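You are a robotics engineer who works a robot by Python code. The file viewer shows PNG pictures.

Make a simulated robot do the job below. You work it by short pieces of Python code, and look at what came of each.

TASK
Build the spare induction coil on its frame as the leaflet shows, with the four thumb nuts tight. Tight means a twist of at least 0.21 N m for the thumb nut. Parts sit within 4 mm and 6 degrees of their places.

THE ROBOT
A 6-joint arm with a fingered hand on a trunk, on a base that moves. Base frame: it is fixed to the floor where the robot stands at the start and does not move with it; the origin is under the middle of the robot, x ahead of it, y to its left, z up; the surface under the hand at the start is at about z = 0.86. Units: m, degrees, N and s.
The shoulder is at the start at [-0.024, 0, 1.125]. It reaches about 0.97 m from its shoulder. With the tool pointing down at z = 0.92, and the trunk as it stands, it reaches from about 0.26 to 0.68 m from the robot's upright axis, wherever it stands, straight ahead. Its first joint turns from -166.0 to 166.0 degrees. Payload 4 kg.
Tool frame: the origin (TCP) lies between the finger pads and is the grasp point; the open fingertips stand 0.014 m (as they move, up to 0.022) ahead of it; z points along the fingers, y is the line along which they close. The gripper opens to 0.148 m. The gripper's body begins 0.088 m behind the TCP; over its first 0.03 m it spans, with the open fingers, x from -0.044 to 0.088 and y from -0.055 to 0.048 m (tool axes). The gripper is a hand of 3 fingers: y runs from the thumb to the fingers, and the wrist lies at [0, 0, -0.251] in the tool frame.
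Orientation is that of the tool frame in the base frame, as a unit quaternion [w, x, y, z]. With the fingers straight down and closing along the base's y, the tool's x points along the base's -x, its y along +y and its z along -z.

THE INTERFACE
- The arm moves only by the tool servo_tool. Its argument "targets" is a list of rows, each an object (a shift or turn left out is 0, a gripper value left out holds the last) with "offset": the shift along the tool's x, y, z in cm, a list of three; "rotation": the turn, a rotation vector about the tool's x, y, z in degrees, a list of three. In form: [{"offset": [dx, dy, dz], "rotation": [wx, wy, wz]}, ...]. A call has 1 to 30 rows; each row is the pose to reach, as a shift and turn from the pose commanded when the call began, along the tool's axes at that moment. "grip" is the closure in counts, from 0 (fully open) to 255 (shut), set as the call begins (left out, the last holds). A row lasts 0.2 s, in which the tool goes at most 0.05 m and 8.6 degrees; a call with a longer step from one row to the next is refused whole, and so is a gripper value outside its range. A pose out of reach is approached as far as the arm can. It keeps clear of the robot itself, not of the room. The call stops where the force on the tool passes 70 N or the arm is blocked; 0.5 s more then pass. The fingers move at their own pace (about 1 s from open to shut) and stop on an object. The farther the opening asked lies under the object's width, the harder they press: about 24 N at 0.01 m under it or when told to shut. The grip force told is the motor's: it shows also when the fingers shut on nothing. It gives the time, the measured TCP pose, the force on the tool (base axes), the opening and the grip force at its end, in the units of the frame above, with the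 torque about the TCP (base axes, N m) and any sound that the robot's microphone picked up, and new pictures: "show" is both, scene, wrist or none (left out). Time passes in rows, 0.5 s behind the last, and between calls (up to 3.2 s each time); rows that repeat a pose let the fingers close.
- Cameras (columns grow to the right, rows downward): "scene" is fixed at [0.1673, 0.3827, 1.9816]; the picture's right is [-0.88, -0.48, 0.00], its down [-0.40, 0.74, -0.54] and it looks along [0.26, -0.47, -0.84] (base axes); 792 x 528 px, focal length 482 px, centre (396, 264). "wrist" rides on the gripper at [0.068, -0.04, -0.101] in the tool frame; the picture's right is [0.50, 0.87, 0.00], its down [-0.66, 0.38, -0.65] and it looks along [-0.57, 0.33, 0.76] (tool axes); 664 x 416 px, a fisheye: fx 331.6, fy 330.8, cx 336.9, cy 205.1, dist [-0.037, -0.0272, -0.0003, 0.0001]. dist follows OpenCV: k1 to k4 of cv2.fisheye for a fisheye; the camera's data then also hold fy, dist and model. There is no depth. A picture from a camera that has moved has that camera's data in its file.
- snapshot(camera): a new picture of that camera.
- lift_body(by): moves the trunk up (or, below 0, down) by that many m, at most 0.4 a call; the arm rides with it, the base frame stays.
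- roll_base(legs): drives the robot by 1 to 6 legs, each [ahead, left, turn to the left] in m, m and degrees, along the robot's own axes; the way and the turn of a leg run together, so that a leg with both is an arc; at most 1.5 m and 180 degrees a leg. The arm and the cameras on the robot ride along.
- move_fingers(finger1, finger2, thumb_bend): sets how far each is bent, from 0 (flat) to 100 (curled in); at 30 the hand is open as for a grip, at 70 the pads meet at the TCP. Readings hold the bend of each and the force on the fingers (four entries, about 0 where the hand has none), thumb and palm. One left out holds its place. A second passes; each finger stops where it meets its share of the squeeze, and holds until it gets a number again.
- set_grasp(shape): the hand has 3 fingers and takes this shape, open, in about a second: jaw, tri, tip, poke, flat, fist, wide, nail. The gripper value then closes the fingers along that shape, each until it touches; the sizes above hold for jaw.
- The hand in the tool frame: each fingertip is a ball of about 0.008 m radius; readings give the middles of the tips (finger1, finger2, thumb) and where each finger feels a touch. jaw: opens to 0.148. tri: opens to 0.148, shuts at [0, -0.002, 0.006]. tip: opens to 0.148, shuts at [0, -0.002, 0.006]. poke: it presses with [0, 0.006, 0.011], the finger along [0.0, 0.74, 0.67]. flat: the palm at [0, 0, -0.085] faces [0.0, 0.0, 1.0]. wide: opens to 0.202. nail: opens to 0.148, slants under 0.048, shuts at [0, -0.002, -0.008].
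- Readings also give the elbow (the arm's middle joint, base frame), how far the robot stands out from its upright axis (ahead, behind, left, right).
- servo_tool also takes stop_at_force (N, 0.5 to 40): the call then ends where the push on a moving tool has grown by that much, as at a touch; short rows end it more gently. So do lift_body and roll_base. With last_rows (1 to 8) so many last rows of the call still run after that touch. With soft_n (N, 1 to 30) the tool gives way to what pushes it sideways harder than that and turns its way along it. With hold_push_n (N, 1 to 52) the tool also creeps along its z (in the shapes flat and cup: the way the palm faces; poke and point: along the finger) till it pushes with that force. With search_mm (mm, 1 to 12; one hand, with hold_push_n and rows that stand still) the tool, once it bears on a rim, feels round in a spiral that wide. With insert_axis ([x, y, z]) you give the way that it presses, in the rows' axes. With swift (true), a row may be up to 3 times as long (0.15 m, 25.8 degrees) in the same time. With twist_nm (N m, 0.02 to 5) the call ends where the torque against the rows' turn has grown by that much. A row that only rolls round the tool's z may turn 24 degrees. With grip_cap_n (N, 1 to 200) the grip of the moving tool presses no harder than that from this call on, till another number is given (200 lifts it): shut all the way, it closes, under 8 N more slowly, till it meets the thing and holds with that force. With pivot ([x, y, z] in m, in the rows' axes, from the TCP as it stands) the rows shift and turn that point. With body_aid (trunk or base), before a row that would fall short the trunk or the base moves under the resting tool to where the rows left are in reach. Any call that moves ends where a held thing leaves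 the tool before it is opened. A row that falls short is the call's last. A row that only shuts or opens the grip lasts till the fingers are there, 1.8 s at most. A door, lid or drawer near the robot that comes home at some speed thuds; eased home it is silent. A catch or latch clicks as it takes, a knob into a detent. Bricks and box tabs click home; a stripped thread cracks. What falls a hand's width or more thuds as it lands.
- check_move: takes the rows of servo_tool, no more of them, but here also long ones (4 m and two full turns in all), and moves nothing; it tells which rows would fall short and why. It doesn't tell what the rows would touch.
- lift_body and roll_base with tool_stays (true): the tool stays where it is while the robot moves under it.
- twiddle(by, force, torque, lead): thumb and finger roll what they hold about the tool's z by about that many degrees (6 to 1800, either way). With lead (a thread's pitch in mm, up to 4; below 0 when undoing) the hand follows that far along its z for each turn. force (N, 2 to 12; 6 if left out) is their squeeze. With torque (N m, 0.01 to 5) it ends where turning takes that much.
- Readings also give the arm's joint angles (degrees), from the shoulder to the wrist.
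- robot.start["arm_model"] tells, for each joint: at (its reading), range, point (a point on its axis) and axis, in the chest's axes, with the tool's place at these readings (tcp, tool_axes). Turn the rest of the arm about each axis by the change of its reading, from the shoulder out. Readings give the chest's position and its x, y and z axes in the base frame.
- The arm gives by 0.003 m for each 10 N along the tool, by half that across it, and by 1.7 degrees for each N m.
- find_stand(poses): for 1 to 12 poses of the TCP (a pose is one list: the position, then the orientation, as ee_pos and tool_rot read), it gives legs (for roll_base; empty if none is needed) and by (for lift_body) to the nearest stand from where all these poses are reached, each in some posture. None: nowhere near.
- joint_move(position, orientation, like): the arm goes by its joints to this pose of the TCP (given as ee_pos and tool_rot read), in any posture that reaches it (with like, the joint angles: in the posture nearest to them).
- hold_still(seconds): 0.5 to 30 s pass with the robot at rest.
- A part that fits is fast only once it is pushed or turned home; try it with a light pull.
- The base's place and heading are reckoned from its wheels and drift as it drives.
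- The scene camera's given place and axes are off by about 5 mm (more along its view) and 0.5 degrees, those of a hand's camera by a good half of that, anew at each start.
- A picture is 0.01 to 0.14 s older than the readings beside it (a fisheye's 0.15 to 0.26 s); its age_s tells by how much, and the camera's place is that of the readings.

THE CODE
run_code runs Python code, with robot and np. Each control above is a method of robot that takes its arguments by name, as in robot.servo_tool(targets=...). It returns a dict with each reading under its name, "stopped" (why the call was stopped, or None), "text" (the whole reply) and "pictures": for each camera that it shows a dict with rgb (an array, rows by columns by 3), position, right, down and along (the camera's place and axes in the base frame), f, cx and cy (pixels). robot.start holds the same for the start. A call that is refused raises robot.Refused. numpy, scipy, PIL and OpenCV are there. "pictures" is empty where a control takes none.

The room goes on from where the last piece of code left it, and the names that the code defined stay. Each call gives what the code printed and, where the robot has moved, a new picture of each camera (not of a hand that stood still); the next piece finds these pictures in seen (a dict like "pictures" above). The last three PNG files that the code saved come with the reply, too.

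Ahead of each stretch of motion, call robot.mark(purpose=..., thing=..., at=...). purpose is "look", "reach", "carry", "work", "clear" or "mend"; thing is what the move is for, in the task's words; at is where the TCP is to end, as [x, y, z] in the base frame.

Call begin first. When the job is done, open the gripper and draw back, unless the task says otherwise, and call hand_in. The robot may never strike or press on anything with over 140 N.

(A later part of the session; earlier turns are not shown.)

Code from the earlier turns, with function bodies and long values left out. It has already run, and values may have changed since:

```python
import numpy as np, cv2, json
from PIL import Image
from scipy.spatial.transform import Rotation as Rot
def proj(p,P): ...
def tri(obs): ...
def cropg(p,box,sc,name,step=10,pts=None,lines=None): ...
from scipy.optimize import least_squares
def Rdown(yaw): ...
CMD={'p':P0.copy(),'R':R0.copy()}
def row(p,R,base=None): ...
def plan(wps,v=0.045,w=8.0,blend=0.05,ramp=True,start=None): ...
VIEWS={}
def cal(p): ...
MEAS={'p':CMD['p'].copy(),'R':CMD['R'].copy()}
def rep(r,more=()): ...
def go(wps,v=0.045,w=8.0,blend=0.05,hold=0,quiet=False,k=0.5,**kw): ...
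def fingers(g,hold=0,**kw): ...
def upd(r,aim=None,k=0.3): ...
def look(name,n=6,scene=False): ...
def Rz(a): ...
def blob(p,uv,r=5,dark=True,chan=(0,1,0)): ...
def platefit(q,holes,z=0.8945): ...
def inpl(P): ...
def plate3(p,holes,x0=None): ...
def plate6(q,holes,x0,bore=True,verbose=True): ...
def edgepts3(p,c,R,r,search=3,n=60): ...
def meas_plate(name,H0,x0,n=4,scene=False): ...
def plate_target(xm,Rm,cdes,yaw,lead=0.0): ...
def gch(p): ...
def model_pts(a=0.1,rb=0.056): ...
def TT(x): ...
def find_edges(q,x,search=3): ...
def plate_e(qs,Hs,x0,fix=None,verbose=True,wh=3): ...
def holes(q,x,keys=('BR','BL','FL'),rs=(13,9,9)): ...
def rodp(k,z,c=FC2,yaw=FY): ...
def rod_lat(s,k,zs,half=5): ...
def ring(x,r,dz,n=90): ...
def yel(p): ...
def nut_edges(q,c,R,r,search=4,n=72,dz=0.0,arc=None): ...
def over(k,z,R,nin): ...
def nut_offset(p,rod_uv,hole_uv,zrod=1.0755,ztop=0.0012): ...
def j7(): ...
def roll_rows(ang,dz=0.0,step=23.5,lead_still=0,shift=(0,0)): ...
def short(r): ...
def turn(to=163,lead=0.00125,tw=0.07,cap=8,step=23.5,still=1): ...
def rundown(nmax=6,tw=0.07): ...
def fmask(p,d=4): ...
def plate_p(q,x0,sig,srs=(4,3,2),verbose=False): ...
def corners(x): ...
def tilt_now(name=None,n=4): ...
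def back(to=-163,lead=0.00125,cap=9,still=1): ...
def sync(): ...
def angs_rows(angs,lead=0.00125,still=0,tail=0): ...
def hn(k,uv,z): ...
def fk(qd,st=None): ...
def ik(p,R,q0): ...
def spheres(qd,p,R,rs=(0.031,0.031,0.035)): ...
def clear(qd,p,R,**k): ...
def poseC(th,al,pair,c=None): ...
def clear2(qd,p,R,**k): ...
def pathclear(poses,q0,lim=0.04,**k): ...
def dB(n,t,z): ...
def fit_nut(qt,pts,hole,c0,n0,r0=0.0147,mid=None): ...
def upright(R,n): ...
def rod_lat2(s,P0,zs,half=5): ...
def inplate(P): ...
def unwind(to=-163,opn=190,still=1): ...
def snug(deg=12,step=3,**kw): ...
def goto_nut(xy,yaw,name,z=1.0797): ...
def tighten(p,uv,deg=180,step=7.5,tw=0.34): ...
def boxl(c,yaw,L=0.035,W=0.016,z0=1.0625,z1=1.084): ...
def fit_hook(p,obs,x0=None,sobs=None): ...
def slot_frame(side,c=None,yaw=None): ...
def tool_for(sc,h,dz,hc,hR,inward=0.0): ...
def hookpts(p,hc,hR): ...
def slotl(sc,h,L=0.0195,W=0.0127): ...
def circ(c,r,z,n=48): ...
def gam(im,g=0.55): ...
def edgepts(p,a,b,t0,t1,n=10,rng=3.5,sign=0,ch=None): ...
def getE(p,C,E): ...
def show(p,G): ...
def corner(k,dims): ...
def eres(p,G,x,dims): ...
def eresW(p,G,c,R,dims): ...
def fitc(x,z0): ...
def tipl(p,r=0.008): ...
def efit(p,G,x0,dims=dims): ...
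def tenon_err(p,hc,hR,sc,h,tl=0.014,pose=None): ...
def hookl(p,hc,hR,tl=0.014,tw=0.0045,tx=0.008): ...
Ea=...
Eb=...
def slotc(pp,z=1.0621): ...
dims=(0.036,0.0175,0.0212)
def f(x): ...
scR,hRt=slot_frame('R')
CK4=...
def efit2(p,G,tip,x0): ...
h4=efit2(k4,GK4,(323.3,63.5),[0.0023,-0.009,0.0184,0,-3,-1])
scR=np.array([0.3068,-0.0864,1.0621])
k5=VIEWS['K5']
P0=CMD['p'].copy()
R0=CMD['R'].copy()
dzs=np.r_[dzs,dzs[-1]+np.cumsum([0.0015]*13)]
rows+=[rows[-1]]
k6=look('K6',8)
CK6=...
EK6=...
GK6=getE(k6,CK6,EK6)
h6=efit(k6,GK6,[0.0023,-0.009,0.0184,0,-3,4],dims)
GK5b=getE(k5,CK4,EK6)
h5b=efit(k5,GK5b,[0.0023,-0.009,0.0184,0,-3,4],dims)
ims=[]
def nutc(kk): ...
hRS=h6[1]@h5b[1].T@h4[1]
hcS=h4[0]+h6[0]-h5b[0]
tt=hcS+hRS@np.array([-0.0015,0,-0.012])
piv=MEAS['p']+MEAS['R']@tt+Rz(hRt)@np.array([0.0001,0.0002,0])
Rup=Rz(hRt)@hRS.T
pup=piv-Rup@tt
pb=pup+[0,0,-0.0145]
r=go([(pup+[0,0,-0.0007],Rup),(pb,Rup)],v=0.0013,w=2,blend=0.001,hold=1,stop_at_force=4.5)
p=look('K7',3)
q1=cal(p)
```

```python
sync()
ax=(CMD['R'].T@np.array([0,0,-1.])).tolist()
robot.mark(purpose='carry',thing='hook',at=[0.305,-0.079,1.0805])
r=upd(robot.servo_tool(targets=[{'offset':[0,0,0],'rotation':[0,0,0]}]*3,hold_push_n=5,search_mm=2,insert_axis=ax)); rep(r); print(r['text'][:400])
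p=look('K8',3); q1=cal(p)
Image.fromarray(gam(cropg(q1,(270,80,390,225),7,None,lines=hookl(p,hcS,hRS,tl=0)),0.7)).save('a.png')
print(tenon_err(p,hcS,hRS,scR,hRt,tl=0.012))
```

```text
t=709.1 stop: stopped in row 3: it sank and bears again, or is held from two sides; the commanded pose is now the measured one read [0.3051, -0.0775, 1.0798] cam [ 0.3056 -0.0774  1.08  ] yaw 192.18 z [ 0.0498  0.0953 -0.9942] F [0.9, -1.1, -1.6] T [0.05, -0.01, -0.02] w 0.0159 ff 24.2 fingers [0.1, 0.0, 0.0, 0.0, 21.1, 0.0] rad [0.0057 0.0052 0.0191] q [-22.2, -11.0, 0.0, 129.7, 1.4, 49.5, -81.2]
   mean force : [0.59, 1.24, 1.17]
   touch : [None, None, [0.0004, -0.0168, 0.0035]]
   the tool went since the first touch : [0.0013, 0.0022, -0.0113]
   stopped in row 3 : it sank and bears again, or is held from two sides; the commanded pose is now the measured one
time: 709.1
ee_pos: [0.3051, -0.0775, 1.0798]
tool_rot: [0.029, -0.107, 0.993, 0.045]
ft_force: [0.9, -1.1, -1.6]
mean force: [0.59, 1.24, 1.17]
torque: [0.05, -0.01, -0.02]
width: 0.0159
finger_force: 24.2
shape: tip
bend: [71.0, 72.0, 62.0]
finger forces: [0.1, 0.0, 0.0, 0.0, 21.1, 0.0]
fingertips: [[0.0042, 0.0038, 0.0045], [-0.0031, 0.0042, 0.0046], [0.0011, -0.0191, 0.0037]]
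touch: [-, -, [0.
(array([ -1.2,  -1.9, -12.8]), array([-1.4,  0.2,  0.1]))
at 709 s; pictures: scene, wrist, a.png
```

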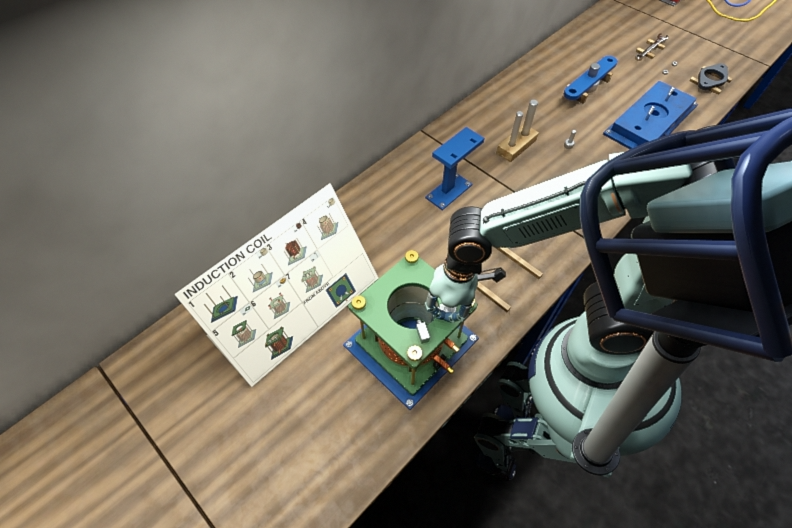

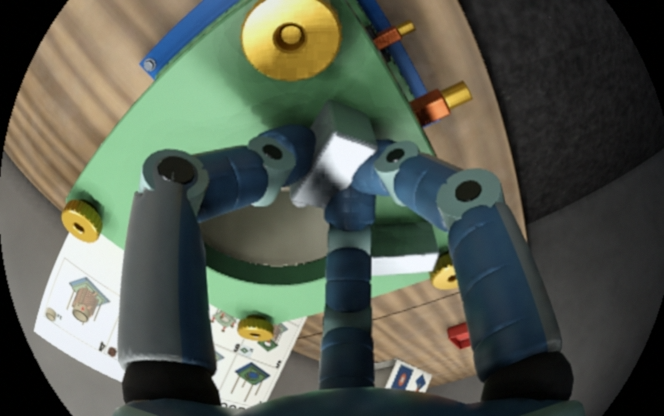

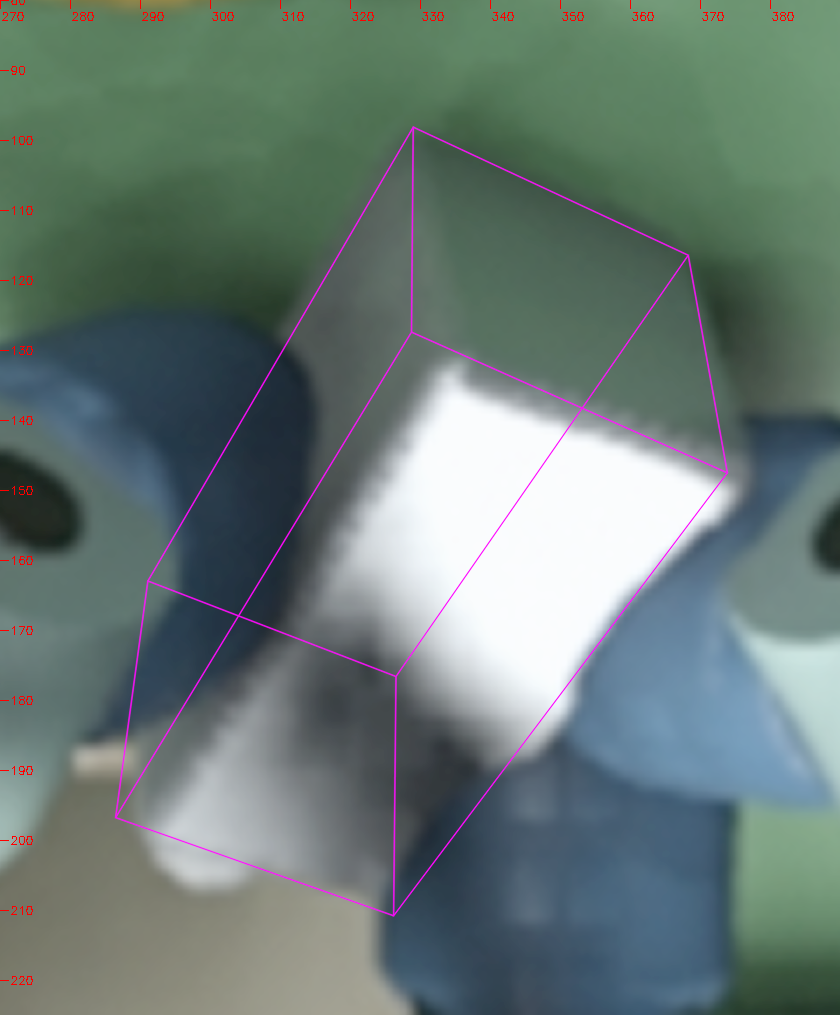

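```python
pl=np.array([0.312,-0.072,1.15])
robot.mark(purpose='clear',thing='hook',at=[float(x) for x in pl])
r=fingers(193,hold=2)
k9=look('K9',3)
if max(r['finger forces'])<2.0:
    r=go([(CMD['p']+[0,0,0.025],CMD['R']),(pl,Rdown(180))],v=0.016,w=7,blend=0.01,hold=2)
    p=look('K10',6,scene=True); q1=cal(p)
    Image.fromarray(gam(cropg(q1,(270,30,470,200),6,None),0.8)).save('a.png')
Image.fromarray(gam(cropg(cal(k9),(270,80,390,225),7,None),0.8)).save('b.png')
```

```text
t=710.6 stop: None read [0.3051, -0.0776, 1.0796] cam [ 0.3056 -0.0774  1.0799] yaw 192.18 z [ 0.0513  0.0932 -0.9943] F [0.3, 0.1, -1.1] T [0.04, 0.02, 0.01] w 0.035 ff 0.1 fingers [0.0, 0.0, 0.1, 0.0, 0.3, 0.1] rad [0.0254 0.0248 0.026 ] q [-22.2, -10.9, 0.0, 129.7, 1.3, 49.4, -81.2]
   mean force : [0.15, -0.27, 0.0]
t=712.3 stop: None read [0.3113, -0.0717, 1.1496] cam [ 0.3115 -0.0712  1.1501] yaw 179.84 z [ 0.0034 -0.0001 -1.    ] F [0.5, -0.6, -0.9] T [0.01, 0.0, -0.01] w 0.0357 ff 0.0 fingers [0.0, 0.0, 0.0, 0.0, 0.0, 0.0] rad [0.0254 0.0248 0.026 ] q [-26.7, -11.1, 0.0, 117.4, -3.8, 66.7, -61.8]
   mean force : [0.28, 0.34, -0.29]
at 712 s; pictures: scene, wrist, a.png, b.png
```

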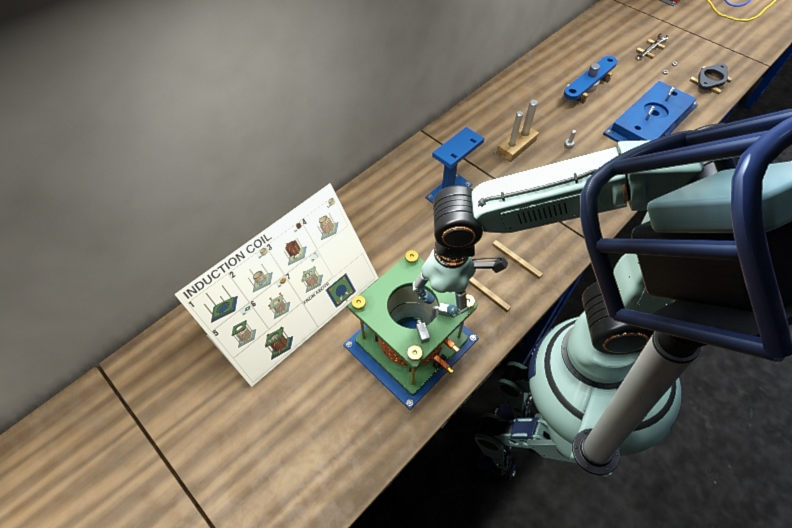

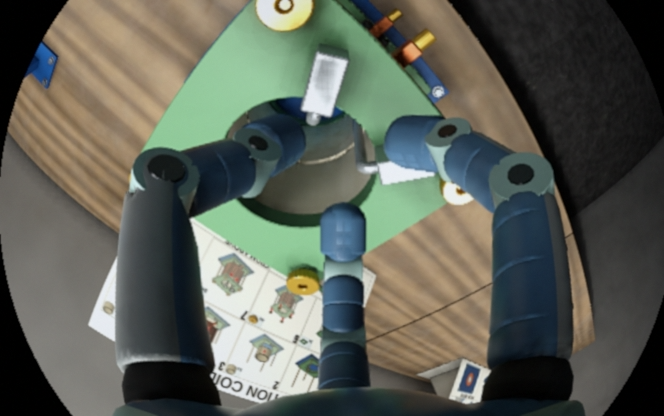

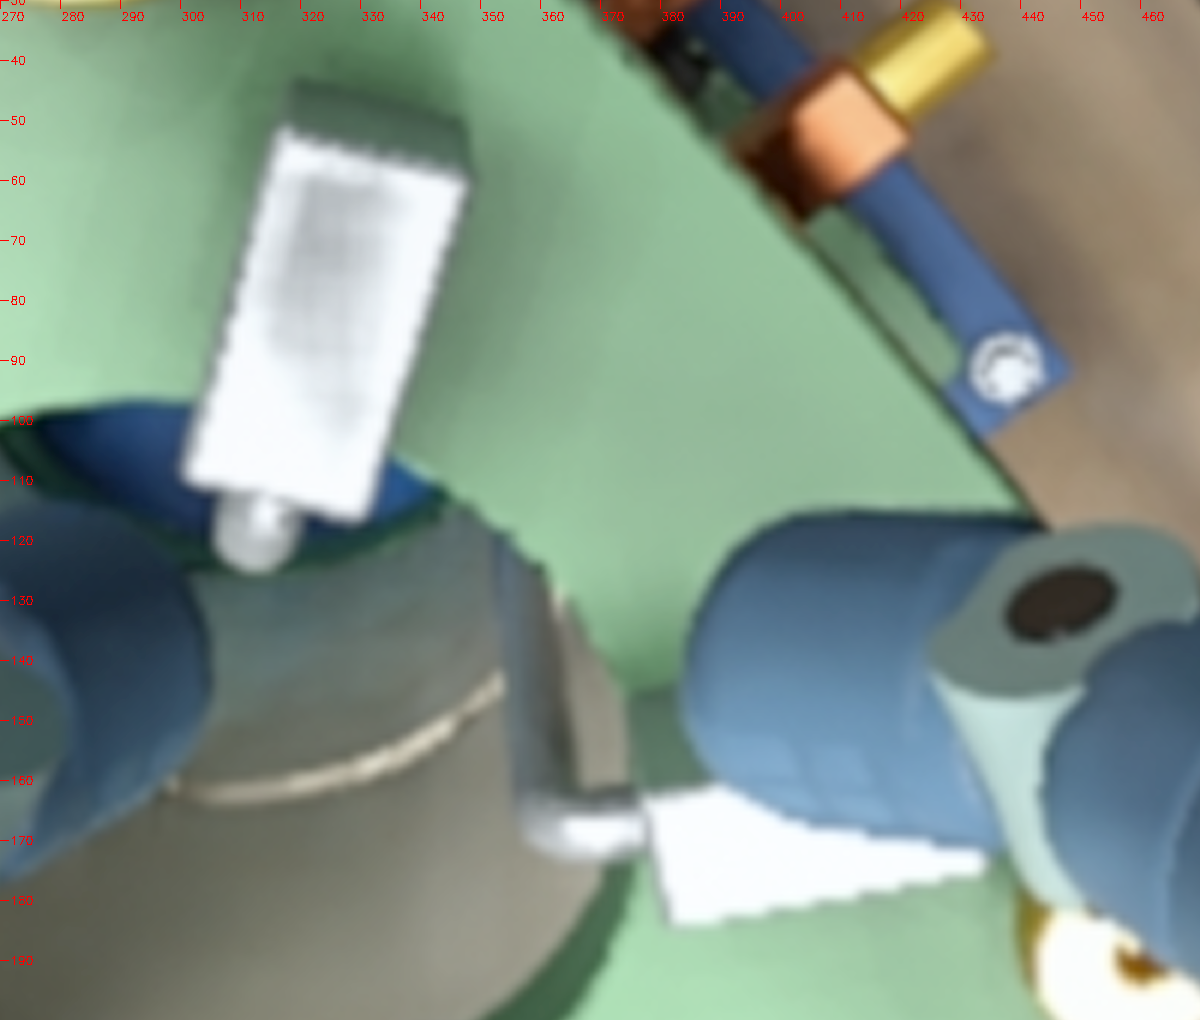

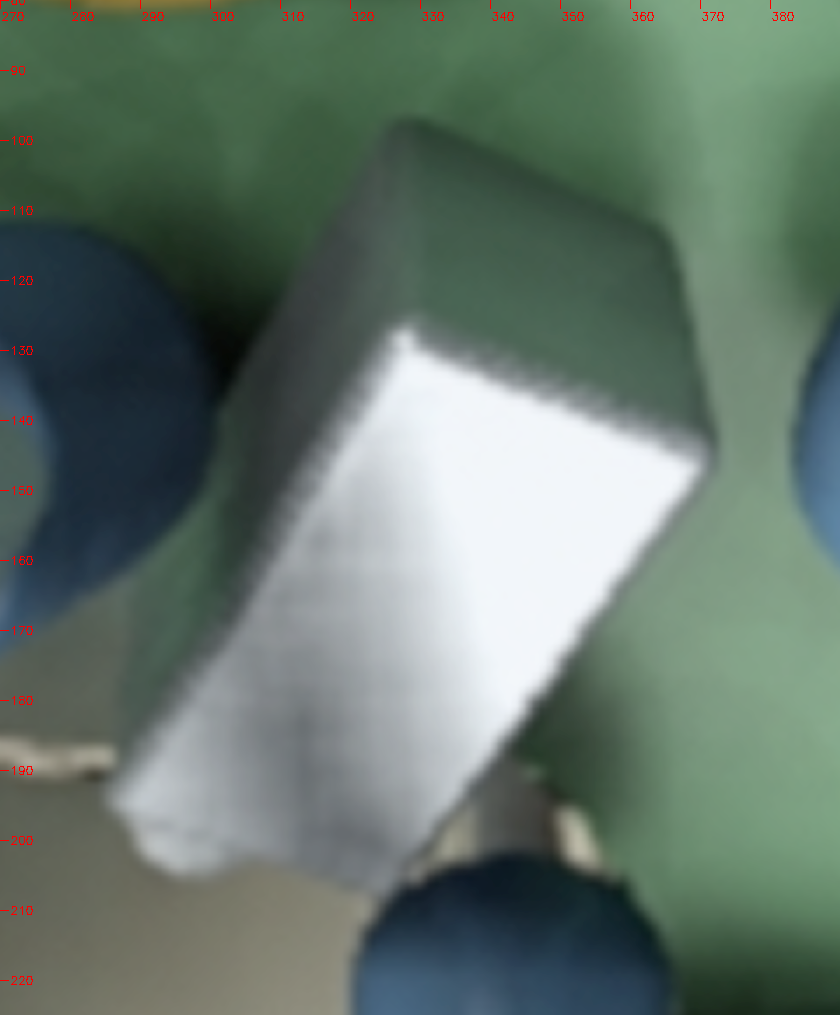

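```python
k10=VIEWS['K10']; qa=cal(k9); qb=cal(k10)
Ca={'tBL':(327,125.7),'tBR':(372.3,144.7),'tFL':(285,194),'tFR':(324,208),'bBL':(327,96),'bBR':(365.5,113),'bFL':(288,163)}
Cb={'tBL':(316.5,50.7),'tBR':(348.5,59),'tFL':(300.3,110),'tFR':(330.7,117.3),'bBL':(319,42.7),'bBR':(347,49.7)}
Ga=getE(k9,Ca,[e for e in Ea if e[0]!='bFL' or e[1]!='tFL']); Gb=getE(k10,Cb,Eb)
def f(x):
    R=Rz(x[3])@Rot.from_euler('xy',x[4:6],degrees=True).as_matrix()
    return np.r_[eresW(k9,Ga,x[:3],R,dims),eresW(k10,Gb,x[:3],R,dims)]
o=least_squares(f,[0.305,-0.087,1.062,194,0,0],x_scale=[.001]*3+[1]*3,loss='soft_l1',f_scale=0.4)
print(np.round(o.x,4),np.sqrt(np.mean(o.fun**2)),np.round(1000*Rz(hRt).T@(o.x[:3]-scR),1))
for k in('tBL','tBR','tFR','tFL'): print(k,tri([(qa,*Ca[k]),(qb,*Cb[k])]))
h9_=efit(k9,Ga,[0.002,-0.009,0.018,0,-3,5],dims); print(tenon_err(k9,*h9_,scR,hRt,tl=0.012))
pe=np.array([0.36,-0.36,1.27])
wps=[(np.array([0.325,-0.14,1.22]),Rdown(150)),(pe,Rdown(80))]
print(robot.check_move(targets=[row(*x) for x in plan(wps,v=0.04,w=8,blend=0.04)])['text'][:200])
```

```text
[  0.3051  -0.086    1.0612 195.2743  -1.2337  -2.1372] 0.8259112097421663 [ 1.6 -0.8 -0.9]
tBL (array([ 0.29006641, -0.0993582 ,  1.08264434]), [array([ 1.2, -0.4]), array([-0.7,  0.4])])
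tBR (array([ 0.28586423, -0.08258226,  1.08233977]), [array([ 0.6, -0.3]), array([-0.4,  0.2])])
tFR (array([ 0.32141812, -0.07317946,  1.08131596]), [array([ 0.9, -0.3]), array([-0.6,  0.3])])
tFL (array([ 0.32551826, -0.0902712 ,  1.08133844]), [array([ 0.4, -0.1]), array([-0.3,  0.1])])
[ 0.0036 -0.0097  0.0177  3.6434 -6.1857  3.1677] 0.85
(array([  0.5,  -1.1, -12.9]), array([-1.5, -2.1,  1.8]))
every row is in reach
fingertips at the last pose, as now bent (base frame): [[0.377, -0.341, 1.265], [0.369, -0.384, 1.265], [0.335, -0.356, 1.265]]
at 712 s; pictures: scene, wrist
```

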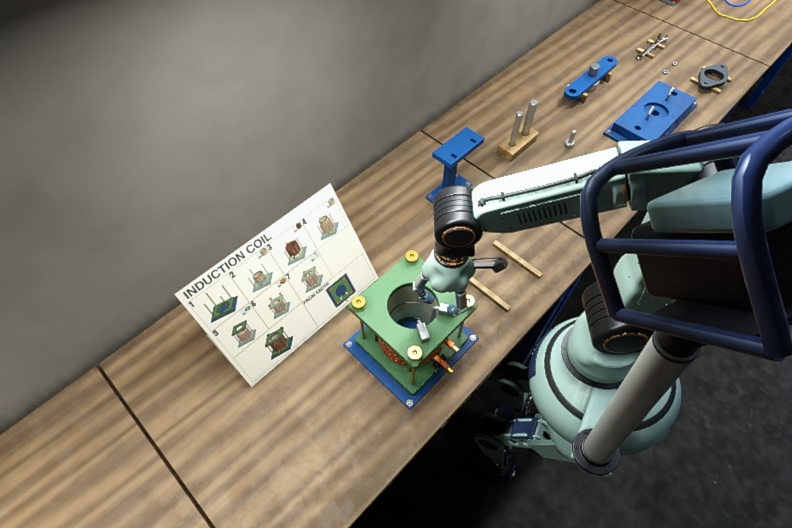

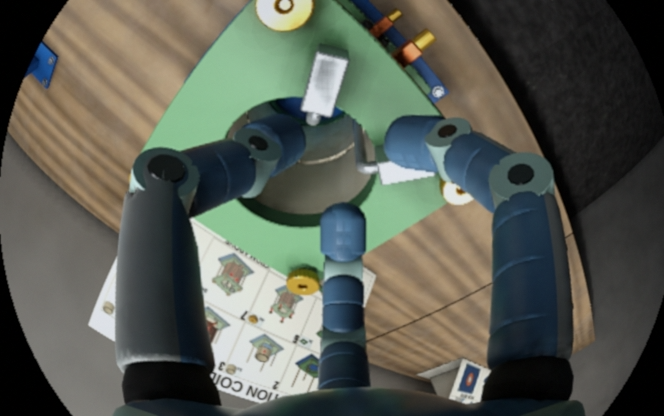

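```python
pe=np.array([0.35,-0.30,1.26])
wps=[(np.array([0.318,-0.11,1.21]),Rdown(185)),(pe,Rdown(205))]
t=robot.check_move(targets=[row(*x) for x in plan(wps,v=0.035,w=8,blend=0.04)])['text']; print(t[:100])
if 'every row' in t:
    robot.mark(purpose='clear',thing='induction coil',at=[float(x) for x in pe])
    r=go(wps,v=0.035,w=8,blend=0.04,hold=1,grip=0)
    p=look('Z1',6,scene=True); s=VIEWS['Z1_s']
    cropg(s,(330,230,495,415),6,'a.png',step=0)
    Image.fromarray(np.vstack([robot.start['pictures']['scene']['rgb'],s['rgb']])).resize((1188,1584),Image.BICUBIC).save('b.png')
    Image.fromarray(p['rgb']).resize((1328,832),Image.BICUBIC).save('c.png')
```

```text
every row is in reach
fingertips at the last pose, as now bent (base frame): [[0.325, -0.298, 1.255]
t=714.5 stop: None read [0.3487, -0.3002, 1.2589] cam [ 0.3489 -0.3002  1.2588] yaw 205.12 z [-0.0019  0.0007 -1.    ] F [-0.4, 0.1, -0.8] T [-0.01, 0.01, 0.0] w 0.1476 ff 0.1 fingers [0.0, 0.0, 0.1, 0.0, 0.1, 0.0] rad [0.0813 0.082  0.0819] q [17.1, -10.6, 0.0, 98.2, 2.2, 85.3, -132.1]
at 715 s; pictures: scene, wrist, a.png, b.png, c.png
```

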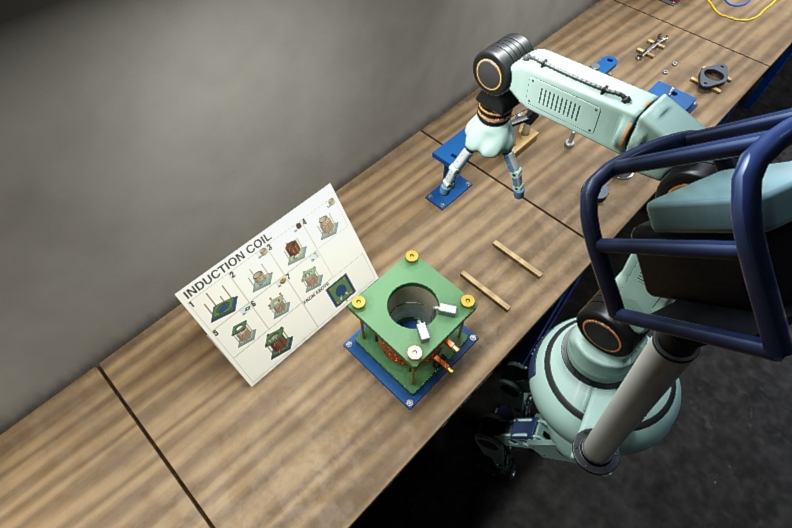

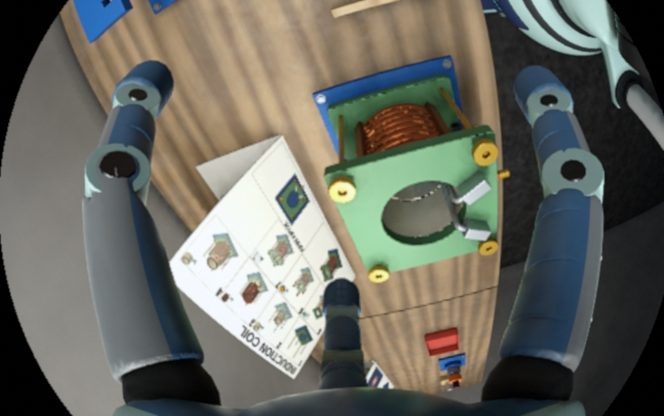

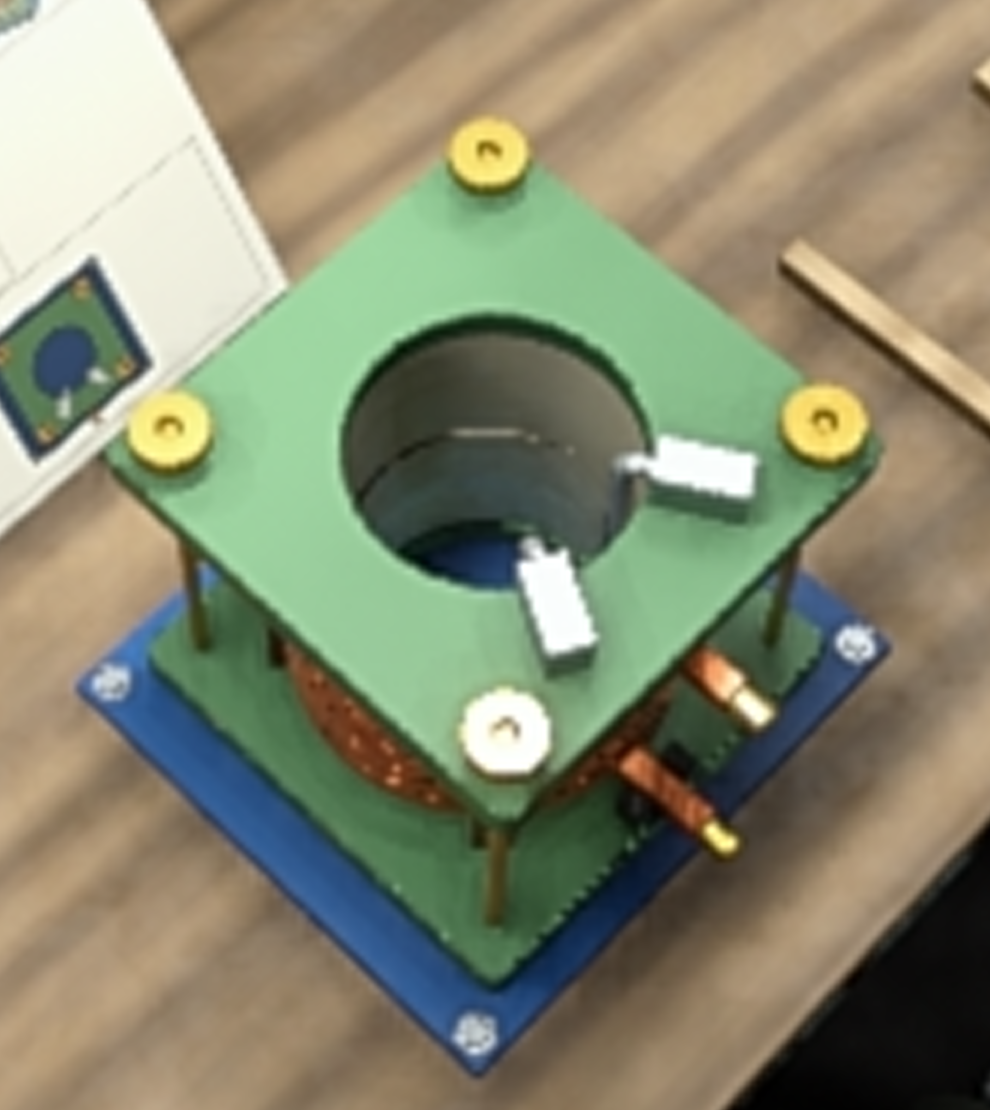

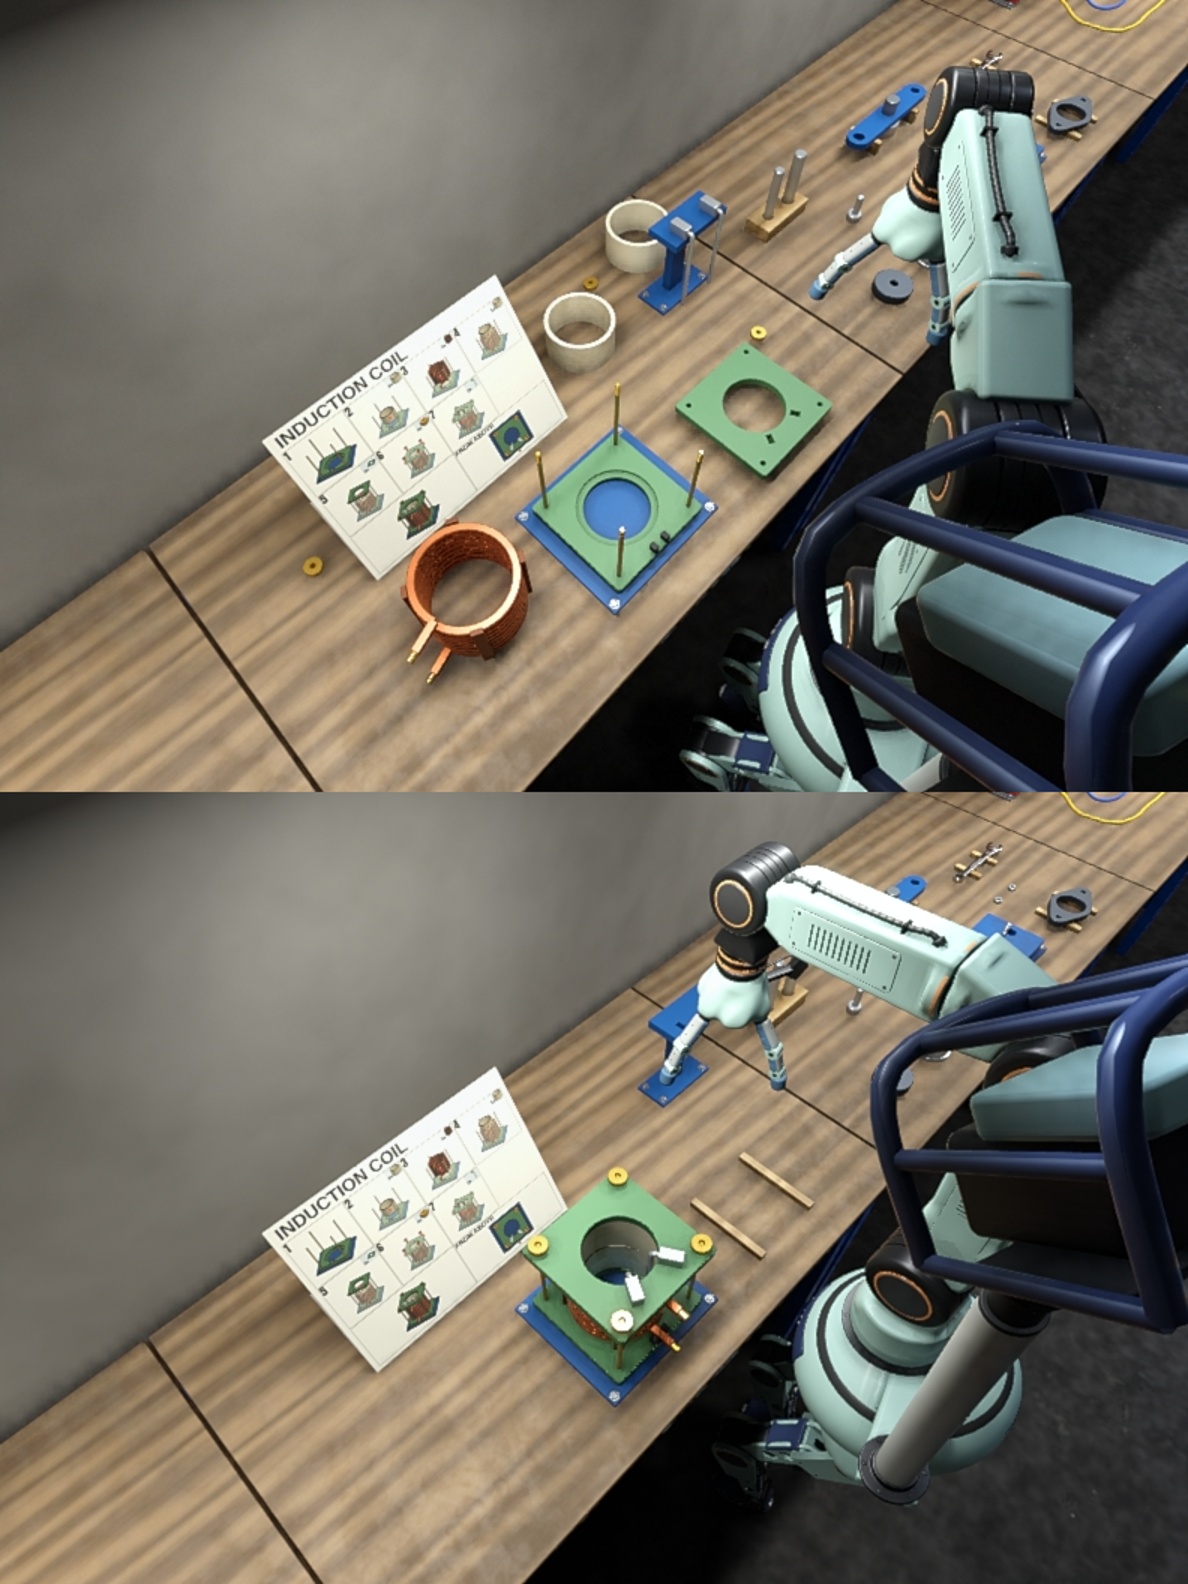

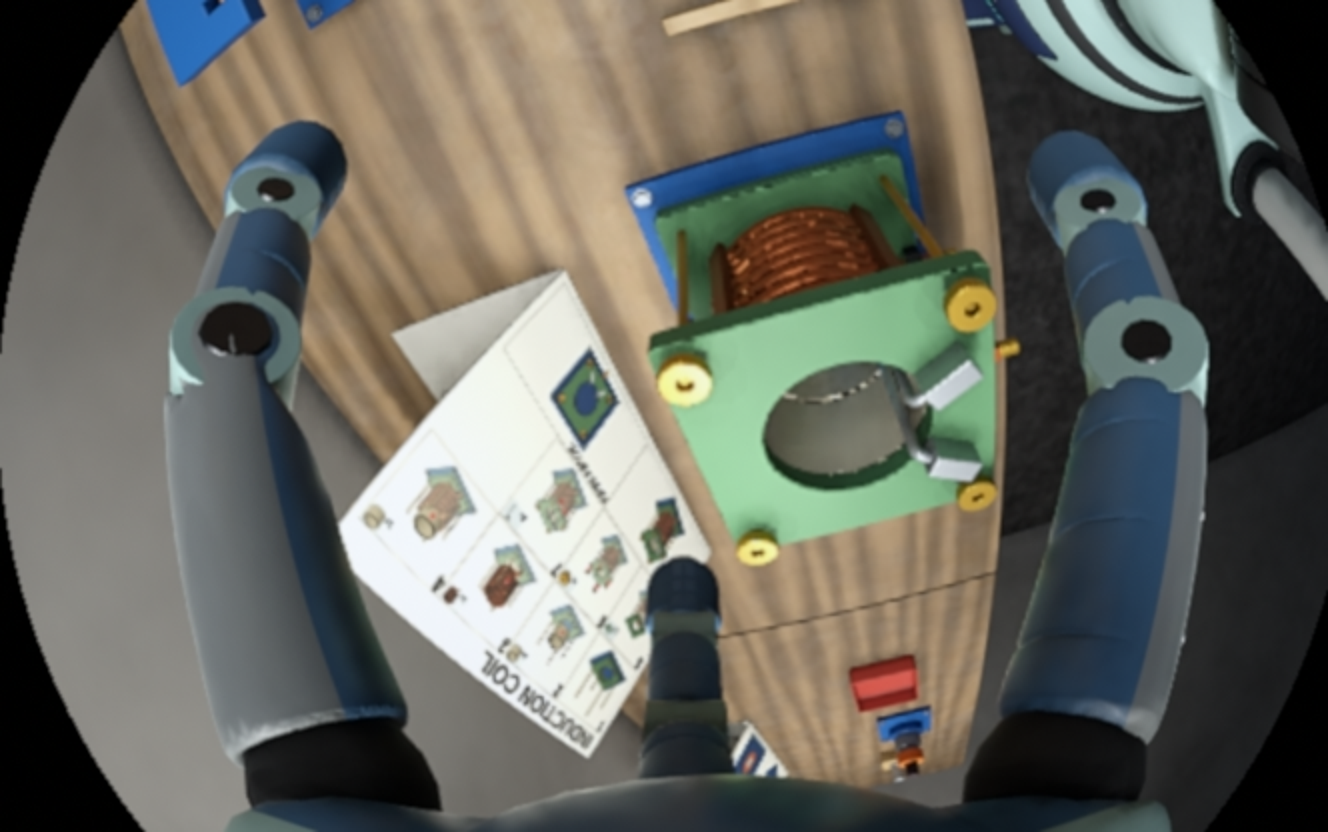

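Request:
hand_in()

```text
Handed in.
```

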